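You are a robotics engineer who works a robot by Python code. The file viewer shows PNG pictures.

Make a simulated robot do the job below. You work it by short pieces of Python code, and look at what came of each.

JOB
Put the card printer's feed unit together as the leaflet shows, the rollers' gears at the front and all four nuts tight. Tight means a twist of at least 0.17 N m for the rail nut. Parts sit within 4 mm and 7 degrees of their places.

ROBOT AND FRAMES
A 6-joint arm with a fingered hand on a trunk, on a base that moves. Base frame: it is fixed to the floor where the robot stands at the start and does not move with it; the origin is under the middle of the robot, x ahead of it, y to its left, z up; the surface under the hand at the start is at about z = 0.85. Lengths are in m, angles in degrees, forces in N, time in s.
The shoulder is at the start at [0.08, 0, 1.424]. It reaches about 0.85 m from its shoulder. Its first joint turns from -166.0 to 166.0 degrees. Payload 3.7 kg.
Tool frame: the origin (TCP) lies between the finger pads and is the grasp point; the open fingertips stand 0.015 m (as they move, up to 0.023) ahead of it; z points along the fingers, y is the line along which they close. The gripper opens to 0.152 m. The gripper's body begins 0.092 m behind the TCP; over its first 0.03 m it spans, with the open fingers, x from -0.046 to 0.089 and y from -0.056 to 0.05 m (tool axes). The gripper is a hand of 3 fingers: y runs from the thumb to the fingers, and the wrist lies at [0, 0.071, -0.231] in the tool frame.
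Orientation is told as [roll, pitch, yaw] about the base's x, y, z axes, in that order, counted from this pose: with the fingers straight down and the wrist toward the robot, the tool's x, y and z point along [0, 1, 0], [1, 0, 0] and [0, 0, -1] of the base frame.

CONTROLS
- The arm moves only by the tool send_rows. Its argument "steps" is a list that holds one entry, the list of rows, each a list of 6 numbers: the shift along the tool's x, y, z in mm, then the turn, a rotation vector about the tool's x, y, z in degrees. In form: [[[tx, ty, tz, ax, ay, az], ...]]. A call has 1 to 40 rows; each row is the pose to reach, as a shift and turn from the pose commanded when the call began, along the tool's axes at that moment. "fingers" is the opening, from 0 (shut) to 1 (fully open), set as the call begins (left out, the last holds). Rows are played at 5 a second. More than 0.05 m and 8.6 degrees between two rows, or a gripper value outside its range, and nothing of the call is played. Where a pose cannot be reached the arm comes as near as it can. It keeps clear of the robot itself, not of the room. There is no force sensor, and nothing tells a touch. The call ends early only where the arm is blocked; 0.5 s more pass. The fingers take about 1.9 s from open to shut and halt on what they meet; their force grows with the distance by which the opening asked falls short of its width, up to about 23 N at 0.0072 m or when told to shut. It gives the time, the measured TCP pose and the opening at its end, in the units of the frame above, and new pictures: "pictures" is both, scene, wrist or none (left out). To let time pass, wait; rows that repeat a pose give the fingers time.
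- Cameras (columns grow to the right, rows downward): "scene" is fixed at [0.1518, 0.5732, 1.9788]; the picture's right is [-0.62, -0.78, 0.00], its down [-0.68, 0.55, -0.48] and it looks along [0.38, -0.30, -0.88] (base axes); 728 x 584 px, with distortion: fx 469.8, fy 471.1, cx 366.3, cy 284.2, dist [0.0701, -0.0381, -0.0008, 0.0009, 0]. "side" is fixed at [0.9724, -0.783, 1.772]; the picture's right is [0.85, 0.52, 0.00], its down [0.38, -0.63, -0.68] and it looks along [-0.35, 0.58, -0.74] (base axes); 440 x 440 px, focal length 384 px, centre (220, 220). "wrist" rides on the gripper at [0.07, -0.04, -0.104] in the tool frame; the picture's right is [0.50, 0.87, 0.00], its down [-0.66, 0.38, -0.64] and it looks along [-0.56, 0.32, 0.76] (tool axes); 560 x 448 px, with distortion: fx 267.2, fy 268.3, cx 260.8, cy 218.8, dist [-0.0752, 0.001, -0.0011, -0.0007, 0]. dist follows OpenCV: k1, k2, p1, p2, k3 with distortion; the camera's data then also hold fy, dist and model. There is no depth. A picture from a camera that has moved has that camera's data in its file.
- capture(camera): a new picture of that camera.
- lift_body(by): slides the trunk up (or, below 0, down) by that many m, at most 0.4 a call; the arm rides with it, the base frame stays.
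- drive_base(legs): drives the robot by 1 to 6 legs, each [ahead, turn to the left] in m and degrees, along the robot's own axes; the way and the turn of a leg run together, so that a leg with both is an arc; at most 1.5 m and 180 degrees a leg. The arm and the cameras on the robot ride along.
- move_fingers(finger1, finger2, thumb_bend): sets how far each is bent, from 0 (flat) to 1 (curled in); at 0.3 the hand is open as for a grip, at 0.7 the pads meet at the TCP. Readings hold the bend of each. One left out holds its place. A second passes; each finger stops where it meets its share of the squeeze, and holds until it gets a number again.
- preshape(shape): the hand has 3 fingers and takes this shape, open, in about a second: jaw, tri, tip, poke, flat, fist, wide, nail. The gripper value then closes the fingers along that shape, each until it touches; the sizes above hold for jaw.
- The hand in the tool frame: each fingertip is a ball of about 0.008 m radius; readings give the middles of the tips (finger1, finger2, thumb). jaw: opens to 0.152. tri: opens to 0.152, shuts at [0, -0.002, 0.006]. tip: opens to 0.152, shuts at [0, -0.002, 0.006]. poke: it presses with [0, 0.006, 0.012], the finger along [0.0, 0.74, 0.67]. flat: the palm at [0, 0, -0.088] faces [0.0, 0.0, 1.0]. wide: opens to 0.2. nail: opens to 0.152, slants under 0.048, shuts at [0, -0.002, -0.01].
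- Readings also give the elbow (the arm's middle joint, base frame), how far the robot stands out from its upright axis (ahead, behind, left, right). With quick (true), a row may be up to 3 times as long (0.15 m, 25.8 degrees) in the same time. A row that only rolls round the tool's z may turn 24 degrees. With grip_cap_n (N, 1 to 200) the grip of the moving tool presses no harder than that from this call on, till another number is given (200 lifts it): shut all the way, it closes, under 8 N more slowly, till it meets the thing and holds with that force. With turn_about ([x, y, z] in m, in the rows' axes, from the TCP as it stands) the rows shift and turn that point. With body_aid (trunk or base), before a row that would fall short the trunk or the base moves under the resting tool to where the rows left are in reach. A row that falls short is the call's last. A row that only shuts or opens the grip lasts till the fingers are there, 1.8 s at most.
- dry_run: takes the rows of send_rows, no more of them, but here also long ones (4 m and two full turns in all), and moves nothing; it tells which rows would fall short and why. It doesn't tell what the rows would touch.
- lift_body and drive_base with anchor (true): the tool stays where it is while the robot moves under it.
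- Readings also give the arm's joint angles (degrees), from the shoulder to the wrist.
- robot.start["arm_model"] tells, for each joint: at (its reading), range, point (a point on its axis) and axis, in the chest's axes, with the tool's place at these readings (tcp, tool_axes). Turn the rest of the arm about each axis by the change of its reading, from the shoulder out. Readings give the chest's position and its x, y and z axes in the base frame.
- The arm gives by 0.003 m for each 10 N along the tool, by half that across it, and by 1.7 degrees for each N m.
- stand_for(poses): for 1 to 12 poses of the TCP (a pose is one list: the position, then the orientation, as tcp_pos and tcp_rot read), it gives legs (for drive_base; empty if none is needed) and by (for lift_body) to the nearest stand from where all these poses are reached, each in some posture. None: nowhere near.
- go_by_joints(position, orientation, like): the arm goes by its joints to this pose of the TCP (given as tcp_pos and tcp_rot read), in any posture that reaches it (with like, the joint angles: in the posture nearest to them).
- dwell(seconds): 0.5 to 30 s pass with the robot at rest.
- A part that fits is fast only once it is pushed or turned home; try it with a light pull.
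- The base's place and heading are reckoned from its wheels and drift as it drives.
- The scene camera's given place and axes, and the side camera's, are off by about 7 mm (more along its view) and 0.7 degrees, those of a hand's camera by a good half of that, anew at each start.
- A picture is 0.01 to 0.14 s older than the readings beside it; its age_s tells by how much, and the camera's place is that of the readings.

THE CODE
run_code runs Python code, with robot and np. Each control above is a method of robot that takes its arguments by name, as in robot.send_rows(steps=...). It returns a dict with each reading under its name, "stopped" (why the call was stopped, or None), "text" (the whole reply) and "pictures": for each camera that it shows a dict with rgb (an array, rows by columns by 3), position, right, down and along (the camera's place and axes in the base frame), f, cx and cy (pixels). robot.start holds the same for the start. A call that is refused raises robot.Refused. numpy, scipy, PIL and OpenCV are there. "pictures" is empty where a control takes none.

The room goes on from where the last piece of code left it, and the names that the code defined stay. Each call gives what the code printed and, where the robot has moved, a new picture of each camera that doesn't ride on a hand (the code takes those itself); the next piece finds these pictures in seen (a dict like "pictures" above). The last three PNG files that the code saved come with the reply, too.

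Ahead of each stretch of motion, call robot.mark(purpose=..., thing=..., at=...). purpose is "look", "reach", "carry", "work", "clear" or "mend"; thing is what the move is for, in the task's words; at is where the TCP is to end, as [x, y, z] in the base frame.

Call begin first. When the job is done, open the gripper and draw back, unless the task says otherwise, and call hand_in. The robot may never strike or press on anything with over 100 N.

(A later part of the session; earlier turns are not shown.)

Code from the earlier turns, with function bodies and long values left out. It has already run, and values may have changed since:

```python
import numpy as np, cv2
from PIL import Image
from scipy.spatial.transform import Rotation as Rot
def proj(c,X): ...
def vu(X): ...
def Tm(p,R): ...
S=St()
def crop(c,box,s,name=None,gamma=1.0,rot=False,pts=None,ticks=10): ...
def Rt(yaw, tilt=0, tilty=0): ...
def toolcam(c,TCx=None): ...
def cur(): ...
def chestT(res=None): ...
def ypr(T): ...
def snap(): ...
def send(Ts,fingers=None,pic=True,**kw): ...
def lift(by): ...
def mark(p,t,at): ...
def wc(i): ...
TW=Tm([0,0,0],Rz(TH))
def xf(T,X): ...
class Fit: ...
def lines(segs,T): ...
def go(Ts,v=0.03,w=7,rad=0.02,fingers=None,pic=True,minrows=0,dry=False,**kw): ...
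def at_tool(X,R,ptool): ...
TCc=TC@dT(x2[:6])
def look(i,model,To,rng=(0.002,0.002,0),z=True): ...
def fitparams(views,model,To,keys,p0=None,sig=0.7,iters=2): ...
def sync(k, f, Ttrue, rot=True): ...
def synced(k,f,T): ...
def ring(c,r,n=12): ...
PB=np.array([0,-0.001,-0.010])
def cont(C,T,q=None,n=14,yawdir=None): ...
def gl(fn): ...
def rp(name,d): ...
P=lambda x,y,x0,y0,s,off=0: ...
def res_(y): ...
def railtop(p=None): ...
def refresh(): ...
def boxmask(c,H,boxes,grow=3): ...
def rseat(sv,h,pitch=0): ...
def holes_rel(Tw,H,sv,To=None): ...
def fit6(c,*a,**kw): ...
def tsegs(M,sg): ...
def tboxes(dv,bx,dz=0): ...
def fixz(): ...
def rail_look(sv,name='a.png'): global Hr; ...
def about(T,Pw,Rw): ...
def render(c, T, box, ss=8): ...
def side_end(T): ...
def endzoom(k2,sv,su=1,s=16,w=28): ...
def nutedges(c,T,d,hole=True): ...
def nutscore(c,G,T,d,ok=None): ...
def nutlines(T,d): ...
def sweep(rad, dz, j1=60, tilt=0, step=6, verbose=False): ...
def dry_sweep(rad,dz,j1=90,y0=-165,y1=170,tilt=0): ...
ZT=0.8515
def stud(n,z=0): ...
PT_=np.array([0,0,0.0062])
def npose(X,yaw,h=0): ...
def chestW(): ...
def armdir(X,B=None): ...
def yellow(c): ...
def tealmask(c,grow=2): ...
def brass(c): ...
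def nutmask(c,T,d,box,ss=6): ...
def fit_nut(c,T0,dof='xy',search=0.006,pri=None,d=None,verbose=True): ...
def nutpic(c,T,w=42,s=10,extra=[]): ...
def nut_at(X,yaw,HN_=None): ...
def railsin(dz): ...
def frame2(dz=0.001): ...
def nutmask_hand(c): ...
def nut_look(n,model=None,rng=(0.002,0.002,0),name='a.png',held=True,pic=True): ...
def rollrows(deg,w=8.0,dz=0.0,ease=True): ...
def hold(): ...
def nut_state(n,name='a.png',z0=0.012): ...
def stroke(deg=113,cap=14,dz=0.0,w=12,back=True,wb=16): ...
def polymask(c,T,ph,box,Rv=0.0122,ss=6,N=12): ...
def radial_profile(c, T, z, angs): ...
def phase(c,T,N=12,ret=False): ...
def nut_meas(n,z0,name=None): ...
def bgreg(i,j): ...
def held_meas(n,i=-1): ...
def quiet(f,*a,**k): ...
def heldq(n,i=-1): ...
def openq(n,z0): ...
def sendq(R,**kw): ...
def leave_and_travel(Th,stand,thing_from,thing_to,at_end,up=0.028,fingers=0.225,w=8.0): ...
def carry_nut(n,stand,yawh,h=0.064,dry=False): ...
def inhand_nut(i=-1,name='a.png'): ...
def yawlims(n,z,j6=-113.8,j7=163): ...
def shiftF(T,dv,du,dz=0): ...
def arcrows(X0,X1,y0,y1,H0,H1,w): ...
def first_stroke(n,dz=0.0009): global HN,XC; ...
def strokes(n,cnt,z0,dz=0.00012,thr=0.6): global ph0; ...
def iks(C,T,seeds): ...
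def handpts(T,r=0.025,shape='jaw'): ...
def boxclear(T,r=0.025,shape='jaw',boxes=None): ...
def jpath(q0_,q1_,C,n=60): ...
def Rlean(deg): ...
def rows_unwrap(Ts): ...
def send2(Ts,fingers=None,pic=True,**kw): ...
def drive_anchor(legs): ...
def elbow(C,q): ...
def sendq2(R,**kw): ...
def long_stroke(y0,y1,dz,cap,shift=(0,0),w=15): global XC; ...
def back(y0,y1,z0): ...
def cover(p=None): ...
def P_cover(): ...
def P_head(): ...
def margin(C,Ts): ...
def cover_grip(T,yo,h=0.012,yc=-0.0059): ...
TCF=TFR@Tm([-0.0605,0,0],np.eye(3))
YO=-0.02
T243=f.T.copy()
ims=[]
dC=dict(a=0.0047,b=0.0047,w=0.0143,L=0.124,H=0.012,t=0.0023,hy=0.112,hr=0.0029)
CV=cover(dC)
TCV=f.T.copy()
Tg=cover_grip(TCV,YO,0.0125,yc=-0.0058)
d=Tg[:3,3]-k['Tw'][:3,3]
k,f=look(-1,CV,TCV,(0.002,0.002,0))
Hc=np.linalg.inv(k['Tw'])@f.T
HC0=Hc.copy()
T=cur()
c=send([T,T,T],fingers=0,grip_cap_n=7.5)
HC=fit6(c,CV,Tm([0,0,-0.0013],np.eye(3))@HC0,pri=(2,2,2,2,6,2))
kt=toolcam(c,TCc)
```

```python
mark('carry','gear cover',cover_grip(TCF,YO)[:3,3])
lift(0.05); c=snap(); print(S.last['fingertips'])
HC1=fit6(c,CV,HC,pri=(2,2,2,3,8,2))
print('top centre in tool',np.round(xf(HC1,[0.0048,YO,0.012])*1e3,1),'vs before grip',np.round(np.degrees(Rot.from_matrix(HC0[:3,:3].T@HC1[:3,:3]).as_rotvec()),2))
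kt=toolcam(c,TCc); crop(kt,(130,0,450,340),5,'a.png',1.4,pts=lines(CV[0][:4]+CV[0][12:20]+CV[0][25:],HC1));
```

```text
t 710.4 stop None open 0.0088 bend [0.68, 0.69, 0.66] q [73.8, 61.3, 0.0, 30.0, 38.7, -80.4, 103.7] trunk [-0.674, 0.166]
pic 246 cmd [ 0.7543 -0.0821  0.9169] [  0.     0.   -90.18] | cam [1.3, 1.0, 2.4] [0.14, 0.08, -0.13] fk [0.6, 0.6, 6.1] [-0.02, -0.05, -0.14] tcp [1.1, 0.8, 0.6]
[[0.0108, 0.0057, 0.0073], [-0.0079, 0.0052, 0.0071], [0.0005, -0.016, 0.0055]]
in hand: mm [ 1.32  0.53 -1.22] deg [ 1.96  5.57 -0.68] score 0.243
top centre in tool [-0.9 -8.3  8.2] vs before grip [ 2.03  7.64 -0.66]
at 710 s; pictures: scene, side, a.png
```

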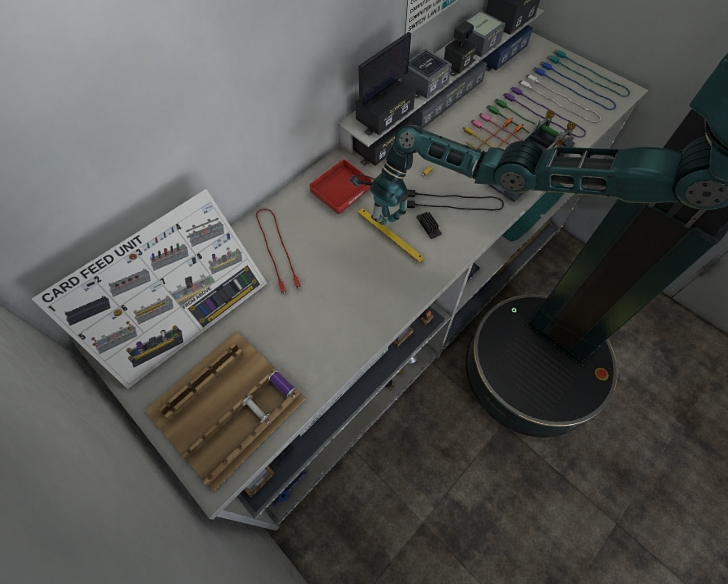

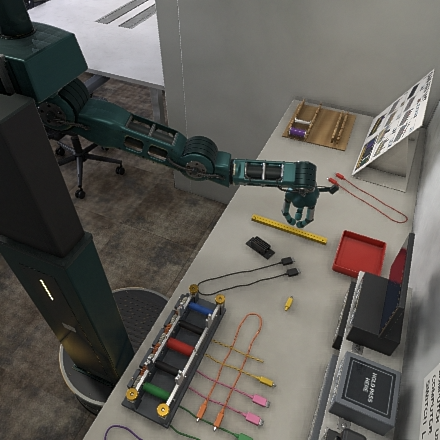

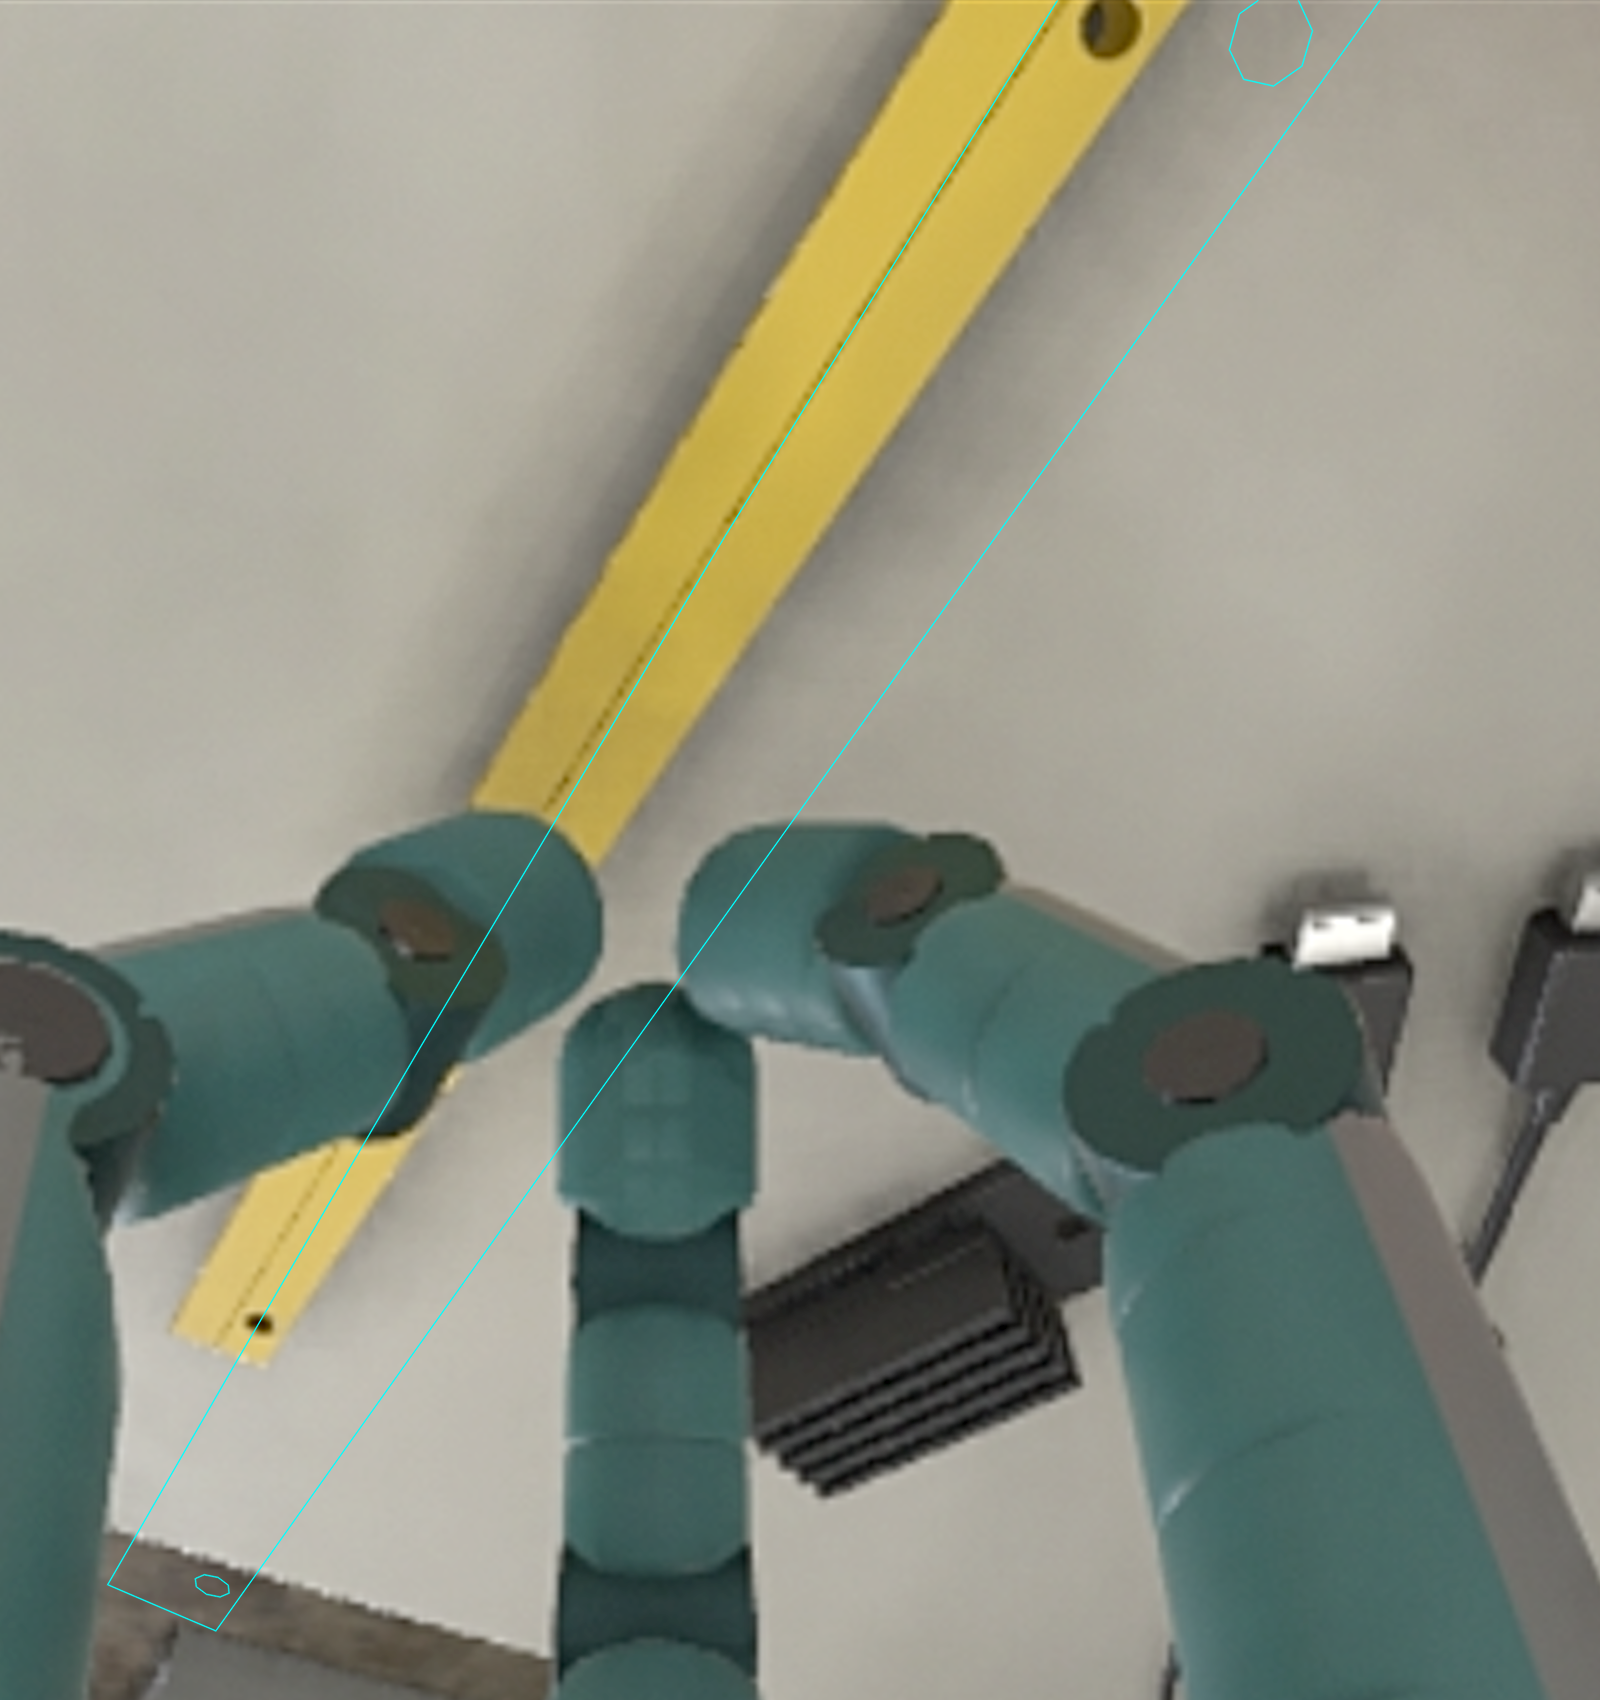

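```python
import inspect
c=snap()
k,f=look(-1,CV,TCV,(0.008,0.008,3))
print(vu(f.T[:3,3]),ypr(f.T),f.x)
crop(k,(0,0,560,448),3,'a.png',1.3,pts=lines(CV[0],f.T))
crop(k,(0,0,560,448),3,'b.png',1.3)
print(S.last['text'])
```

```text
pic 247 cmd [ 0.7543 -0.0821  0.9169] [  0.     0.   -90.18] | cam [1.3, 1.0, 2.4] [0.14, 0.08, -0.13] fk [0.6, 0.6, 6.1] [-0.02, -0.05, -0.14] tcp [1.1, 0.8, 0.6]
fit 0.52 median 0.189 dv,du mm [3.5 0.5] yaw -1.82 dz [2.1] n [193]
[ 0.733  -0.0759  0.8532] [-180.      0.   -181.93] [ 0.00351944  0.00053819 -1.81885074  0.0021139 ]
time_s: 710.4
tcp_pos: [0.7361, 0.0769, 0.9175]
tcp_rot: [0.0, 0.0, -81.0]
opening: 0.0088
shape: tri
bend: [0.68, 0.69, 0.66]
fingertips: [[0.0108, 0.0057, 0.0073], [-0.0079, 0.0052, 0.0071], [0.0005, -0.016, 0.0055]]
joint angles: [73.8, 61.3, 0.0, 30.0, 38.7, -80.4, 103.7]
elbow: [0.5112, -0.1083, 1.1781]
trunk travel left (down, up): [-0.674, 0.166]
robot x, y, heading: [0.239, -0.3229, 99.6]
stands out: [0.375, 0.268, 0.304, 0.652]
chest position: [0.2402, -0.3228, 1.3114]
chest axes: [[-0.1649, 0.9863, -0.0001], [-0.9863, -0.1649, 0.0004], [0.0004, 0.0002, 1.0]]
at 710 s; pictures: a.png, b.png
```

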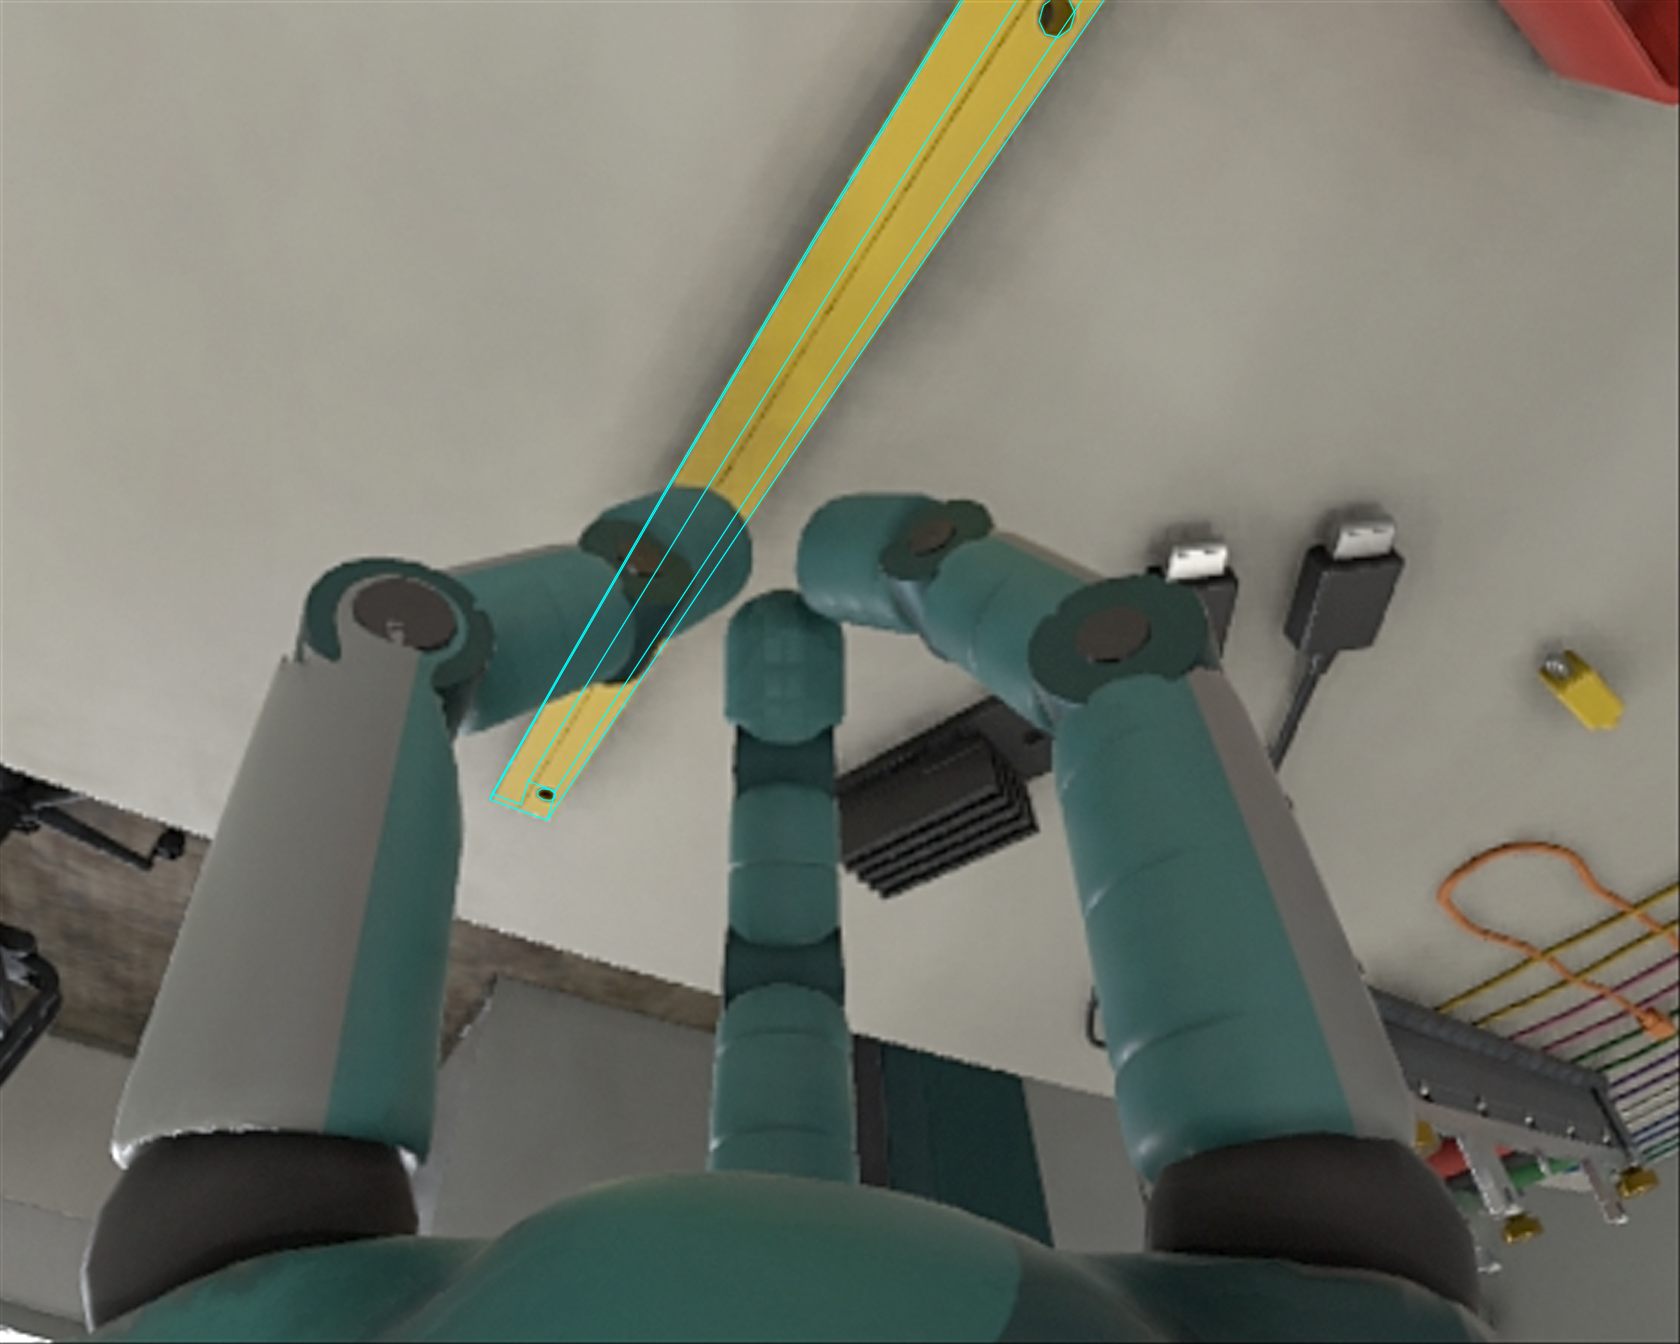

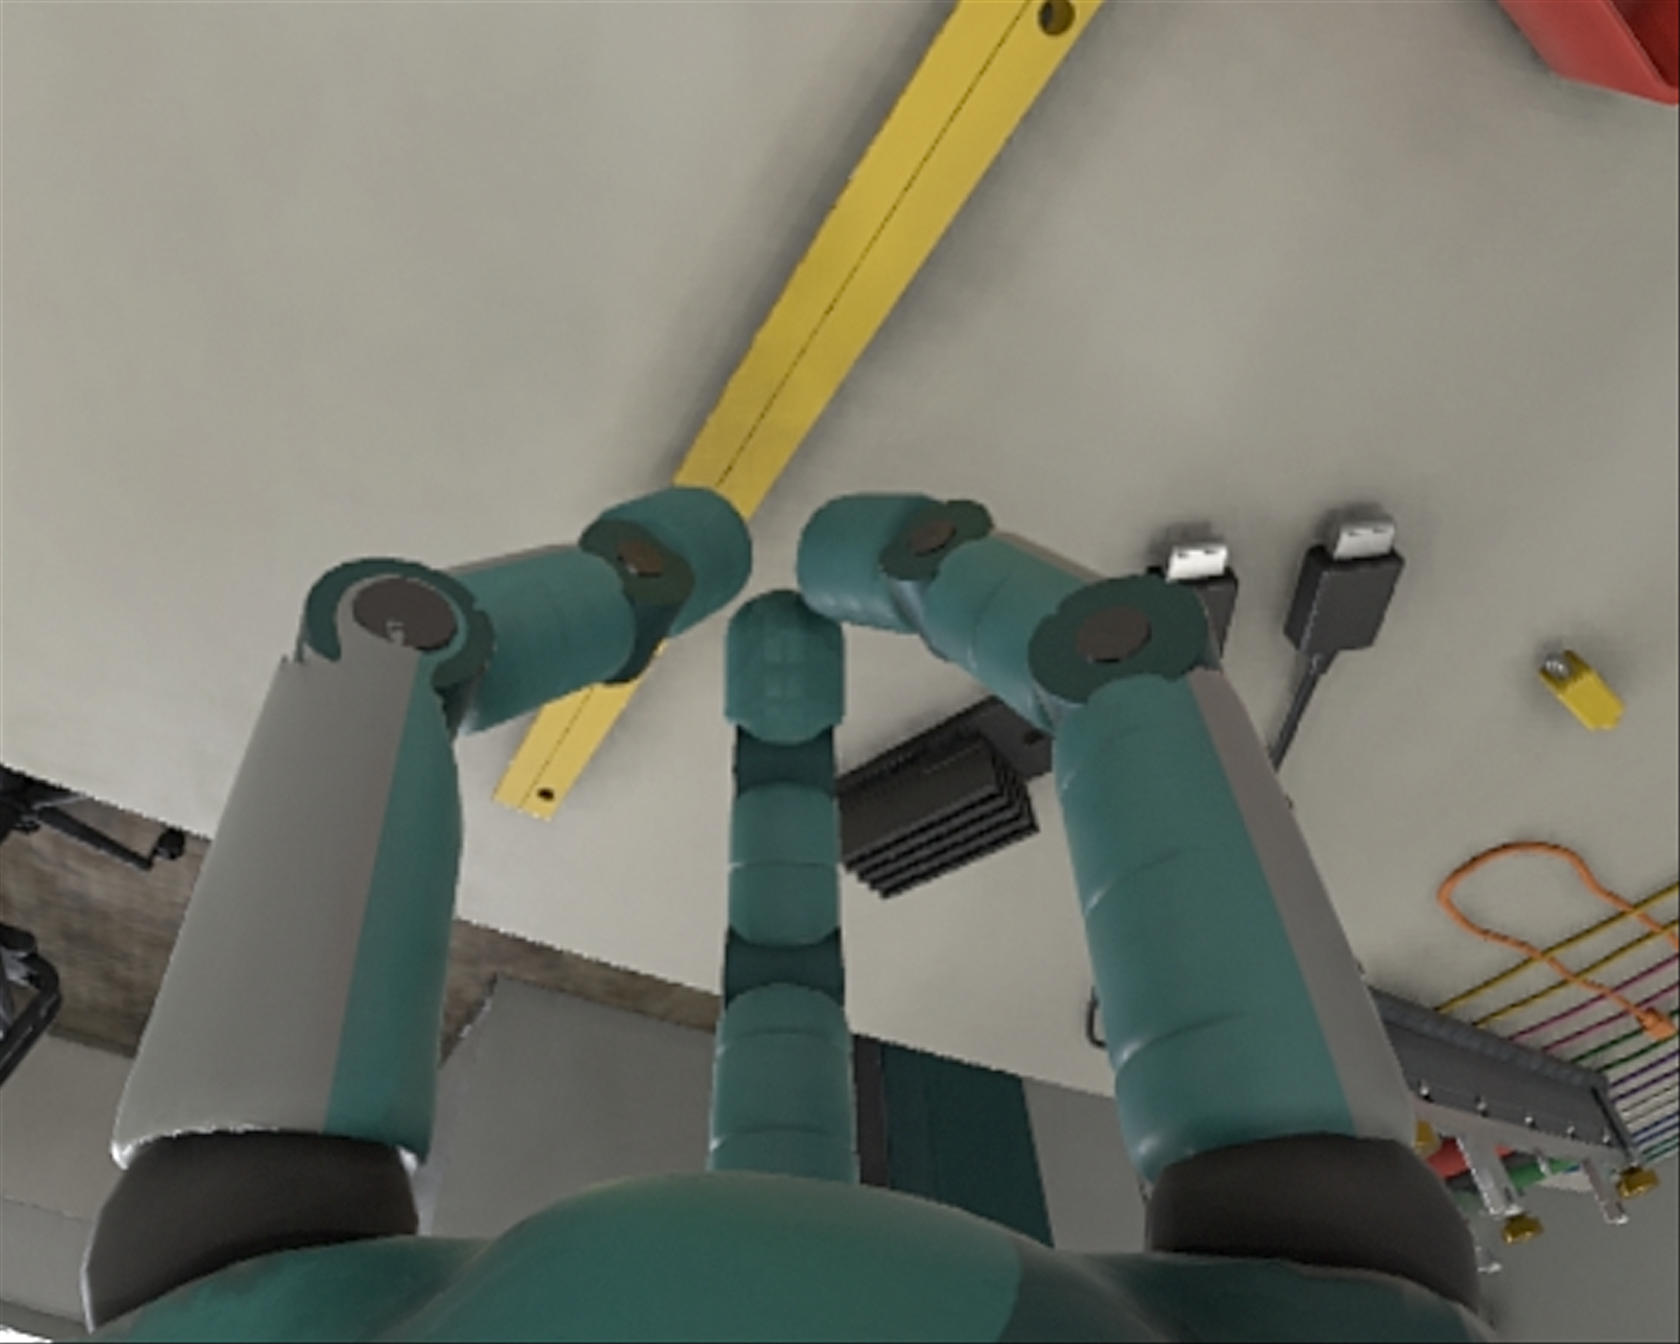

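```python
ims=[]
for i in (243,244,245):
    k=wc(i)
    print(i, vu(k['Tw'][:3,3]), np.round(S.W[i]['tips']*1e3,1).tolist())
    ims.append(crop(k,(160,100,380,280),4,None,1.3))
Image.fromarray(np.vstack([np.hstack(ims[:2]),np.hstack([ims[2],ims[2]*0])])).save('a.png')
print(TCV, vu(TCV[:3,3]), ypr(TCV))
print(HC0)
print(PT_,PB)
```

```text
243 [ 0.7544 -0.081   0.9043] [[27.1, 15.7, 6.0], [-28.2, 16.1, 6.4], [0.3, -32.0, 6.3]]
244 [ 0.7545 -0.0819  0.8707] [[27.1, 15.7, 6.0], [-28.2, 16.1, 6.4], [0.3, -32.0, 6.3]]
245 [ 0.7543 -0.0816  0.869 ] [[18.4, 10.6, 6.7], [-19.7, 10.8, 5.8], [0.3, -22.7, 6.6]]
[[-0.13727701 -0.9905327   0.          0.73773677]
 [ 0.9905327  -0.13727701  0.          0.02243377]
 [ 0.          0.          1.          0.85111851]
 [ 0.          0.          0.          1.        ]] [ 0.7337 -0.0805  0.8511] [-180.      0.   -180.11]
[[-0.00454679 -0.99998966  0.00008065 -0.02056393]
 [-0.99998965  0.0045468   0.0001678  -0.00069031]
 [-0.00016816 -0.00007989 -0.99999998  0.01936299]
 [ 0.          0.          0.          1.        ]]
[0.     0.     0.0062] [ 0.    -0.001 -0.01 ]
at 710 s; pictures: a.png
```

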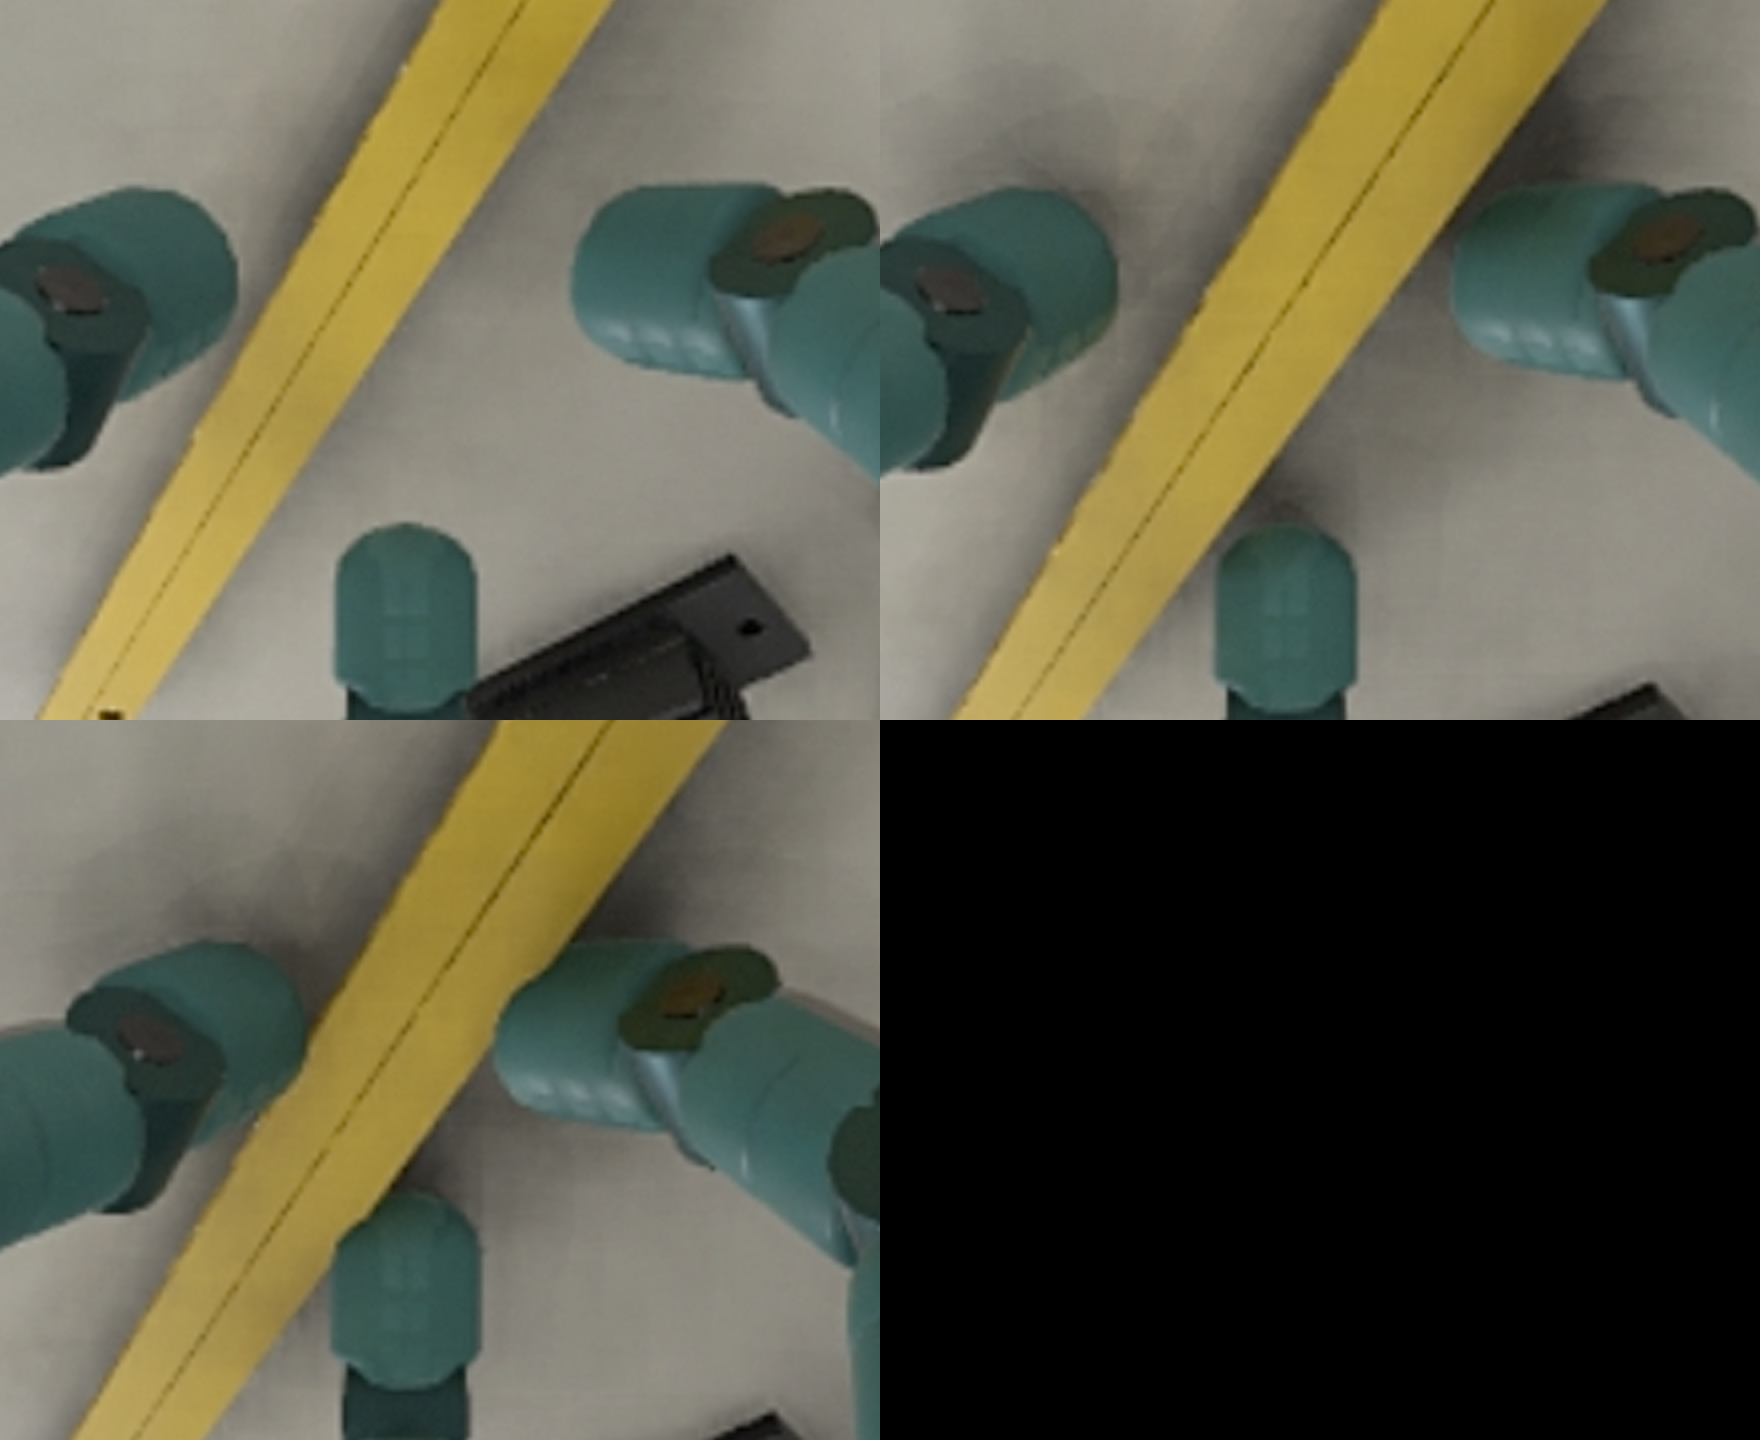

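```python
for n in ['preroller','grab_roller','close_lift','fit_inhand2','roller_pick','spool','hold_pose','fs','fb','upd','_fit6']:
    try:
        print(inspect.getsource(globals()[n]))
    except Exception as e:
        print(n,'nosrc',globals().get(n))
for i in range(20,135):
    t=S.W[i].get('tips')
    if t is None: continue
    r=np.hypot(t[:,0],t[:,1])*1e3
    print(i,np.round(r,1).tolist(),np.round(t[:,2]*1e3,1).tolist(), end=' | ' if i%2 else '\n')
print(vu((S.Bep[S.W[245]['ep']]@S.W[245]['relcmd'])[:3,3]))
```

```text
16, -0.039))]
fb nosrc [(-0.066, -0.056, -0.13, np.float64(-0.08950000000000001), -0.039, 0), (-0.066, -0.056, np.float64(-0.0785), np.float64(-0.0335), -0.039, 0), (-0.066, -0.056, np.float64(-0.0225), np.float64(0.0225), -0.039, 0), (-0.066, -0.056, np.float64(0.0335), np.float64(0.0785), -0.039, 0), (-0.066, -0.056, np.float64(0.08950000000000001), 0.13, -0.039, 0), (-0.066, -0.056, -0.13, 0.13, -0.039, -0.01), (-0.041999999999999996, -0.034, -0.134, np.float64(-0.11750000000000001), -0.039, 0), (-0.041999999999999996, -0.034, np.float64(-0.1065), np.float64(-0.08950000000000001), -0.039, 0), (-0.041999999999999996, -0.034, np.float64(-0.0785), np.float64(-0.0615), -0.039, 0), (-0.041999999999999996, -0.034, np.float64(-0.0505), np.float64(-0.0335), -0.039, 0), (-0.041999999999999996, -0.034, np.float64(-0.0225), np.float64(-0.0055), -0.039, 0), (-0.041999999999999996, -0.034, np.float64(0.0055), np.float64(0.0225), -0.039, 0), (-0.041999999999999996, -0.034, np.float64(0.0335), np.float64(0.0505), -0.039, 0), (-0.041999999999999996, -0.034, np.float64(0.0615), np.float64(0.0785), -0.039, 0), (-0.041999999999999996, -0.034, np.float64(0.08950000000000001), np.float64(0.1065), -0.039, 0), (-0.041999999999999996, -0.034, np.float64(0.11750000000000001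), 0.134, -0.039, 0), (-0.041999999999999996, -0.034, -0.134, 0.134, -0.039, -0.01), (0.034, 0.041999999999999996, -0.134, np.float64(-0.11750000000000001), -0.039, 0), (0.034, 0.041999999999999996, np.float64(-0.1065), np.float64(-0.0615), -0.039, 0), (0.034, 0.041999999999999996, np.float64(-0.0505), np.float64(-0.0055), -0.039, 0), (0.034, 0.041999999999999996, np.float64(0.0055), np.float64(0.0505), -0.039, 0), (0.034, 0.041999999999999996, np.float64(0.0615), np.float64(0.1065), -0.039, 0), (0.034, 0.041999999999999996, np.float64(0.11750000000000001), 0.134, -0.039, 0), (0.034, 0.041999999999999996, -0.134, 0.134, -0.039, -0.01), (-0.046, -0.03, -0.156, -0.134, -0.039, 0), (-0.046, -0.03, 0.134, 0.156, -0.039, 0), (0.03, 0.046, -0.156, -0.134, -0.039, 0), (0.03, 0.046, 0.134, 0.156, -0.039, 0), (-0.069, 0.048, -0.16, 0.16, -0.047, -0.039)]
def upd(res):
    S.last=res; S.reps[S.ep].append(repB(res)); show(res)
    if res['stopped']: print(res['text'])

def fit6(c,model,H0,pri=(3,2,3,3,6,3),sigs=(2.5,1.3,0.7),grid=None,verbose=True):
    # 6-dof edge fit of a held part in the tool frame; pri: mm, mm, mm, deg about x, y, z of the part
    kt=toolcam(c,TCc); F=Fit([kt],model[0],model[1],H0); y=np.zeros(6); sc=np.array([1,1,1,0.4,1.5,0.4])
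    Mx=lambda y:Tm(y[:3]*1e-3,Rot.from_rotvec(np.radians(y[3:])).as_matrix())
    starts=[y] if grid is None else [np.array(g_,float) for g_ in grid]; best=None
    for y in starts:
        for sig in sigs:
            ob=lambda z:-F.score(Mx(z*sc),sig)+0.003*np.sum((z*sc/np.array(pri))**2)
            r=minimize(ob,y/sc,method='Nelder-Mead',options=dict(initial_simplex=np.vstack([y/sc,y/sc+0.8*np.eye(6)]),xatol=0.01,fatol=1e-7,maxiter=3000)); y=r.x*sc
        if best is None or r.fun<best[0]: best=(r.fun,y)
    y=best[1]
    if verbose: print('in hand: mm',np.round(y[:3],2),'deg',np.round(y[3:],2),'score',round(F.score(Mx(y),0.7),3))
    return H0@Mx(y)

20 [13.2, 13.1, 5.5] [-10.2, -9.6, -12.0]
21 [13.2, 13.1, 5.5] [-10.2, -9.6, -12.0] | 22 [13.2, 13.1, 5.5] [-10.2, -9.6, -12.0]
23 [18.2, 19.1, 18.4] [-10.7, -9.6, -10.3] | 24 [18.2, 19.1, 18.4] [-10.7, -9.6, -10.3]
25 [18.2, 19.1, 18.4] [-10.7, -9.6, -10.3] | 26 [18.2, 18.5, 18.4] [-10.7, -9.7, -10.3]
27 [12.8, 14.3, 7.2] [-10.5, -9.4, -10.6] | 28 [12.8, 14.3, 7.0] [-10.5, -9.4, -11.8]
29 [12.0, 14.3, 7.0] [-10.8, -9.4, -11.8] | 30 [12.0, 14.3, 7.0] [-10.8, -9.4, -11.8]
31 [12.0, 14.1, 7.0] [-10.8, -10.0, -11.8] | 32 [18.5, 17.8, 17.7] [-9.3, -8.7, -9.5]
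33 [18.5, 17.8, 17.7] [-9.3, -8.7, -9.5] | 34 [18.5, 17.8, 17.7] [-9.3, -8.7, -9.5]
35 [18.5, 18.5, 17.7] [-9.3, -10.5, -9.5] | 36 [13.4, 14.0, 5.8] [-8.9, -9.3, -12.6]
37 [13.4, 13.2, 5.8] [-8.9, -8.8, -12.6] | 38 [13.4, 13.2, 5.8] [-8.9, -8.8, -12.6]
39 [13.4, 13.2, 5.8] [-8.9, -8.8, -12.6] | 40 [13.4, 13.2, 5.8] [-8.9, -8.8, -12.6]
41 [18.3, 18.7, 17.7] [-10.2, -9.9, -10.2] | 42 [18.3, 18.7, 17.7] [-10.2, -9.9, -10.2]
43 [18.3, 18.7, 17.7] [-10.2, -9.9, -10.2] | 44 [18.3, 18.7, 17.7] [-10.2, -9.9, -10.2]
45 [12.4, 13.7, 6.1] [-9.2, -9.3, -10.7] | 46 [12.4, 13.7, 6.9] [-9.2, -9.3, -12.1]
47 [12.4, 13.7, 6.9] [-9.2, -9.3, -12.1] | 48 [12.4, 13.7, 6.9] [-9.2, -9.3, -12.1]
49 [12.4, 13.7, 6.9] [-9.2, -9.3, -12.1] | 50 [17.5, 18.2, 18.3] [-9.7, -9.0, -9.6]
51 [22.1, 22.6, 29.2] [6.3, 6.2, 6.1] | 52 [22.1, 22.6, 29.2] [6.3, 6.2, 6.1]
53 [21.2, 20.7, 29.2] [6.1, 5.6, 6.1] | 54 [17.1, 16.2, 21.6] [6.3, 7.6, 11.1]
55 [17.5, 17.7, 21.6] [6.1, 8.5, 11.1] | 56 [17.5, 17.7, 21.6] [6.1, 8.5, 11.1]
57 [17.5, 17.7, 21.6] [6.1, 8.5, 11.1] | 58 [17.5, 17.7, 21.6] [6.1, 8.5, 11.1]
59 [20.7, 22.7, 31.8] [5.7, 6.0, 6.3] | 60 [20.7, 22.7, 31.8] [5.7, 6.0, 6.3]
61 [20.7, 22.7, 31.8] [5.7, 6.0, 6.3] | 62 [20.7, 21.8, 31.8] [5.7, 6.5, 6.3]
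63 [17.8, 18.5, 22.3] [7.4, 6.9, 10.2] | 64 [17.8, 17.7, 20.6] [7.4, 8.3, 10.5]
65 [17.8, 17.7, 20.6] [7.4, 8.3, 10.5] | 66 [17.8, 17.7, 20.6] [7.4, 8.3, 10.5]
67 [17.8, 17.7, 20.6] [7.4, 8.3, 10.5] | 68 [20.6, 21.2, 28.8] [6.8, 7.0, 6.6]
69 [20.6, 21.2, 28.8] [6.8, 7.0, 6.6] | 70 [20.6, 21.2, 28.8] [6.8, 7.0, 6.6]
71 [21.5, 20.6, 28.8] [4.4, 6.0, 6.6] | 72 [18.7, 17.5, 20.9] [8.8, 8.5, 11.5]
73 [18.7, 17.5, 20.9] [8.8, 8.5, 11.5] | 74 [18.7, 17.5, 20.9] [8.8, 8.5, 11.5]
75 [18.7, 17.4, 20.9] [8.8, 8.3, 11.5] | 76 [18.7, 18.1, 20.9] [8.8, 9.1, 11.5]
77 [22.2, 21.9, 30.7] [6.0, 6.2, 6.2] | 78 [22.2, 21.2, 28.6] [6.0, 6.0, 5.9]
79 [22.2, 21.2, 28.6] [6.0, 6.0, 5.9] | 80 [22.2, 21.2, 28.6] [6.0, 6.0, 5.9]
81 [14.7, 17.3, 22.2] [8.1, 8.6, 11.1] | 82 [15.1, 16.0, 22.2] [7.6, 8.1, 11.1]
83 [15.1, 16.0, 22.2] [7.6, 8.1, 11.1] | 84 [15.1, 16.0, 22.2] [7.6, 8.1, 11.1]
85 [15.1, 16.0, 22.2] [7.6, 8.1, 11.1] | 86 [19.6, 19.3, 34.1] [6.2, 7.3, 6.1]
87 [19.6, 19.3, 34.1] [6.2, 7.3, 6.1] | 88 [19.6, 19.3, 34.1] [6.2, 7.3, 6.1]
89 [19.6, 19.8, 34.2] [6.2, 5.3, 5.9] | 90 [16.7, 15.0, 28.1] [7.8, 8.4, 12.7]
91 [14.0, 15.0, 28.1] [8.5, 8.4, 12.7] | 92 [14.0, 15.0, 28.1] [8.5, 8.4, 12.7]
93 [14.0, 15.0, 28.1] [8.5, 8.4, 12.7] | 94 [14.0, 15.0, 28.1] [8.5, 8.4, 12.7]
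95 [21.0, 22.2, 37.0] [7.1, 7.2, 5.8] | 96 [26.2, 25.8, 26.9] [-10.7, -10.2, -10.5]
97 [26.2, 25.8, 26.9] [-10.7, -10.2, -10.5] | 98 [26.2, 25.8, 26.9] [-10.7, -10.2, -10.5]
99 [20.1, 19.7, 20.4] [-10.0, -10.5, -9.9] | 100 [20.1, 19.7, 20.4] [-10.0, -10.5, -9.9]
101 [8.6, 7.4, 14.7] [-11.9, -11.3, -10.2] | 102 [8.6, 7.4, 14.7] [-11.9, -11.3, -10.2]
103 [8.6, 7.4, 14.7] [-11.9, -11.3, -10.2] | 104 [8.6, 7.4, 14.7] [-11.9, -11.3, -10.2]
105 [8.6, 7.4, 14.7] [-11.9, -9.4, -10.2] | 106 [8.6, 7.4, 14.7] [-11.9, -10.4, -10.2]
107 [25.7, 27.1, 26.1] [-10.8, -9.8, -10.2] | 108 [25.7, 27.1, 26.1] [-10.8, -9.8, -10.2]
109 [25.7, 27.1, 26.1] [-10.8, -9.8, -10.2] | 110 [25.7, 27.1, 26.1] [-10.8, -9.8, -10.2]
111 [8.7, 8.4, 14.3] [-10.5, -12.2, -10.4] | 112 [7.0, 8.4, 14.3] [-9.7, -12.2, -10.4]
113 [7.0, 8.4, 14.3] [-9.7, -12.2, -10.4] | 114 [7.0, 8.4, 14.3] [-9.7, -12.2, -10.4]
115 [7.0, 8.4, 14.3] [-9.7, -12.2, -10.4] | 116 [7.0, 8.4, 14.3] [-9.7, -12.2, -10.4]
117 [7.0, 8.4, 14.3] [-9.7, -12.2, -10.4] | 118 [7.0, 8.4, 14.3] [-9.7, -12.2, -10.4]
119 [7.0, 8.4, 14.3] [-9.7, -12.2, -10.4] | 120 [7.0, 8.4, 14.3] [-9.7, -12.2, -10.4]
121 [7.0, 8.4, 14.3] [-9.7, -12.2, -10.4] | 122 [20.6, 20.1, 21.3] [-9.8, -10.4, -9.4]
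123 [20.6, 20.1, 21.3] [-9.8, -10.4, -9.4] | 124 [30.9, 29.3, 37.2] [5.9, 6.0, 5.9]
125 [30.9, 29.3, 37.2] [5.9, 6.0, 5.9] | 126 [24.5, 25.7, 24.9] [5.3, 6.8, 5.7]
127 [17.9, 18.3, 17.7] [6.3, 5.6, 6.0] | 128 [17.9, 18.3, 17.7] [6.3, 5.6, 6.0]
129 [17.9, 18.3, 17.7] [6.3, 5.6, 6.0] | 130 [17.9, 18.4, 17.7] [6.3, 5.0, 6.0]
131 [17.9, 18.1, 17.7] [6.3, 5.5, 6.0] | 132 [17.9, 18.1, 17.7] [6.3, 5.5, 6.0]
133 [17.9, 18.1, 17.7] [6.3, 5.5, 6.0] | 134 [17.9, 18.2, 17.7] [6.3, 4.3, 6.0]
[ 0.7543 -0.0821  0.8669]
at 710 s; pictures: none, as the robot has not moved
```

```python
print(S.zc, YO)
for i in range(236,248):
    c=S.W[i]; print(i,np.round((c['relfk'][:3,3]-c['relcmd'][:3,3])*1e3,1),np.round((c['relcam'][:3,3]-c['relcmd'][:3,3])*1e3,1),np.round((c['reltcp'][:3,3]-c['relcmd'][:3,3])*1e3,1))
TCVn=f.T.copy(); TCVn[2,3]=TCV[2,3]
def cover_grip2(T,yo,h=0.0098,yc=-0.0063,tilt=3.0,up=0):
    G=at_tool(xf(T,[0.00485,yo,h+up]),T[:3,:3]@TW[:3,:3].T@Rt(-180,tilt),[0,yc,0.0062]); return G
G=cover_grip2(TCVn,YO); print(vu(G[:3,3]),ypr(G))
print('tips in cover frame',np.round(xf(np.linalg.inv(TCVn)@G,np.array([[0.0175,0.010,0.0062],[-0.0175,0.010,0.0062],[0,-0.0233,0.0062]]))*1e3,1))
P=cover_grip2(TCF,YO); print(vu(P[:3,3]),ypr(P))
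C=chestT(); print(vu(C[:3,3]))
for z in (1.3114,1.30,1.29,1.28,1.27,1.26):
    C2=C.copy(); C2[2,3]=z
    print(z,margin(C2,[G]),margin(C2,[P]),margin(C2,[cover_grip2(TCF,YO,up=0.06)]))
```

```text
1.3155434914516617 -0.02
236 [-0.5 -1.1  4.5] [-1.2 -1.4  1.9] [0.3 0.3 3.3]
237 [-1.4 -0.8  3.9] [-1.8 -0.2  2.6] [-0.2 -0.6  2.4]
238 [-0.6  0.4  5.3] [0.4 1.  2. ] [0.9 0.2 2.5]
239 [ 0.3 -0.2  4.5] [0.5 0.2 3.7] [1.1 0.7 2.4]
240 [-0.3  0.6  4.4] [1.2 0.2 2.4] [0.7 0.9 1.8]
241 [-1.7 -1.7  4.3] [-0.4 -1.2  2.1] [-1.3 -2.   1.9]
242 [0.1 0.1 4.2] [-0.1 -0.1  1.8] [ 0.7 -0.4  1.5]
243 [0.6 0.5 2.5] [ 2.7 -0.7  2.2] [ 1.6 -1.4  2.7]
244 [0.6 0.2 5. ] [ 0.1 -0.6  2.5] [ 1.5 -0.5  1.3]
245 [0.7 0.4 4.2] [ 0.8 -0.3  1.8] [1.2 0.1 1.8]
246 [0.6 0.6 6.1] [1.3 1.  2.4] [1.1 0.8 0.6]
247 [0.6 0.6 6.1] [1.3 1.  2.4] [1.1 0.8 0.6]
[ 0.7529 -0.0783  0.8668] [  0.     3.   -91.93]
tips in cover frame [[-11.4 -37.5   8.9]
 [-11.4  -2.5   8.9]
 [ 21.8 -20.   10.7]]
[ 0.546  -0.5953  0.9179] [   0.      3.   -181.16]
[ 0.1981 -0.395   1.3155]
1.3114 (np.float64(-1.8610640229910838), [[75, 60, 22, 43, -72, 97]]) (np.float64(23.705134447518844), [[137, 22, 107, 29, -95, 146]]) (np.float64(18.06184858064219), [[137, 28, 112, 30, -105, 152]])
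1.3 (np.float64(-1.2642603529129355), [[75, 68, 5, 45, -66, 91]]) (np.float64(22.6346945029253), [[137, 23, 108, 29, -97, 147]]) (np.float64(16.981443636848837), [[137, 29, 113, 30, -106, 153]])
1.29 (np.float64(-0.10915598025336948), [[75, 62, 20, 43, -72, 98]]) (np.float64(21.696196713008703), [[137, 24, 109, 29, -98, 148]]) (np.float64(16.030291439410377), [[137, 30, 114, 31, -108, 154]])
1.28 (np.float64(6.960420489015384), [[75, 60, 27, 42, -76, 101]]) (np.float64(20.757159019957186), [[137, 25, 110, 29, -100, 149]]) (np.float64(15.075822544648219), [[137, 32, 114, 31, -110, 155]])
1.27 (np.float64(11.214165982522644), [[75, 59, 31, 42, -79, 103]]) (np.float64(19.81677062046799), [[137, 26, 111, 30, -102, 150]]) (np.float64(11.879767805863594), [[137, 33, 115, 31, -111, 156]])
1.26 (np.float64(14.489717397758305), [[75, 59, 34, 41, -81, 105]]) (np.float64(18.874357432915815), [[137, 27, 112, 30, -103, 151]]) (np.float64(7.499471161306417), [[137, 34, 115, 32, -113, 157]])
at 710 s; pictures: none, as the robot has not moved
```

```python
TCV=f.T.copy(); TCV[2,3]=ZT
k,f=look(-1,CV,TCV,(0.002,0.002,0)); sync(k,f,TCV)
G=cover_grip2(TCV,YO); mark('mend','gear cover',G[:3,3])
go([cover_grip2(TCV,YO,up=0.050)],v=0.003,w=1.5,fingers=0.315,pic=False,minrows=3)
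lift(-0.041)
snap(); k,f=look(-1,CV,TCV,(0.003,0.003,1))
k2=synced(k,f,TCV)
print('tips rel cover',np.round(xf(np.linalg.inv(TCV)@k2['Tw'],k['tips'])*1e3,1).tolist())
crop(k,(0,0,560,448),3,'a.png',1.3,pts=lines(CV[0],f.T))
```

```text
fit 0.519 median 0.236 dv,du mm [-0.1 -0.1] yaw 0.04 dz [1.3] n [163]
base [ 0.1978 -0.3944  0.    ] 90.06 object seen higher by mm 1.3
sync shift mm [0.6 0.5 1.5] [ 0.06  0.01 -0.14]
ik worst 0.0000 min [ 74.  59.  29.  39. -80. 103.] max [ 75.  61.  33.  41. -79. 104.] end [ 75.  59.  33.  41. -80. 104.]
t 711.6 stop None open 0.0469 bend [0.57, 0.57, 0.58] q [74.6, 58.9, 0.0, 34.3, 41.2, -80.8, 105.0] trunk [-0.674, 0.166]
t 712.7 stop None open 0.0471 bend [0.57, 0.57, 0.58] q [74.5, 59.0, 0.0, 33.5, 41.3, -80.1, 104.6] trunk [-0.633, 0.207]
pic 248 cmd [ 0.7529 -0.0783  0.8762] [  0.     3.   -91.93] | cam [1.1, -0.0, 0.1] [0.14, 0.09, 0.2] fk [0.3, -0.0, 2.7] [-0.02, 0.04, 0.09] tcp [1.2, 0.5, 1.1]
fit 0.51 median 0.213 dv,du mm [ 0.2 -0.4] yaw 0.08 dz [0.2] n [336]
tips rel cover [[-17.3, -47.6, 18.5], [-17.3, 7.2, 19.5], [30.7, -19.2, 20.9]]
at 713 s; pictures: scene, side, a.png
```

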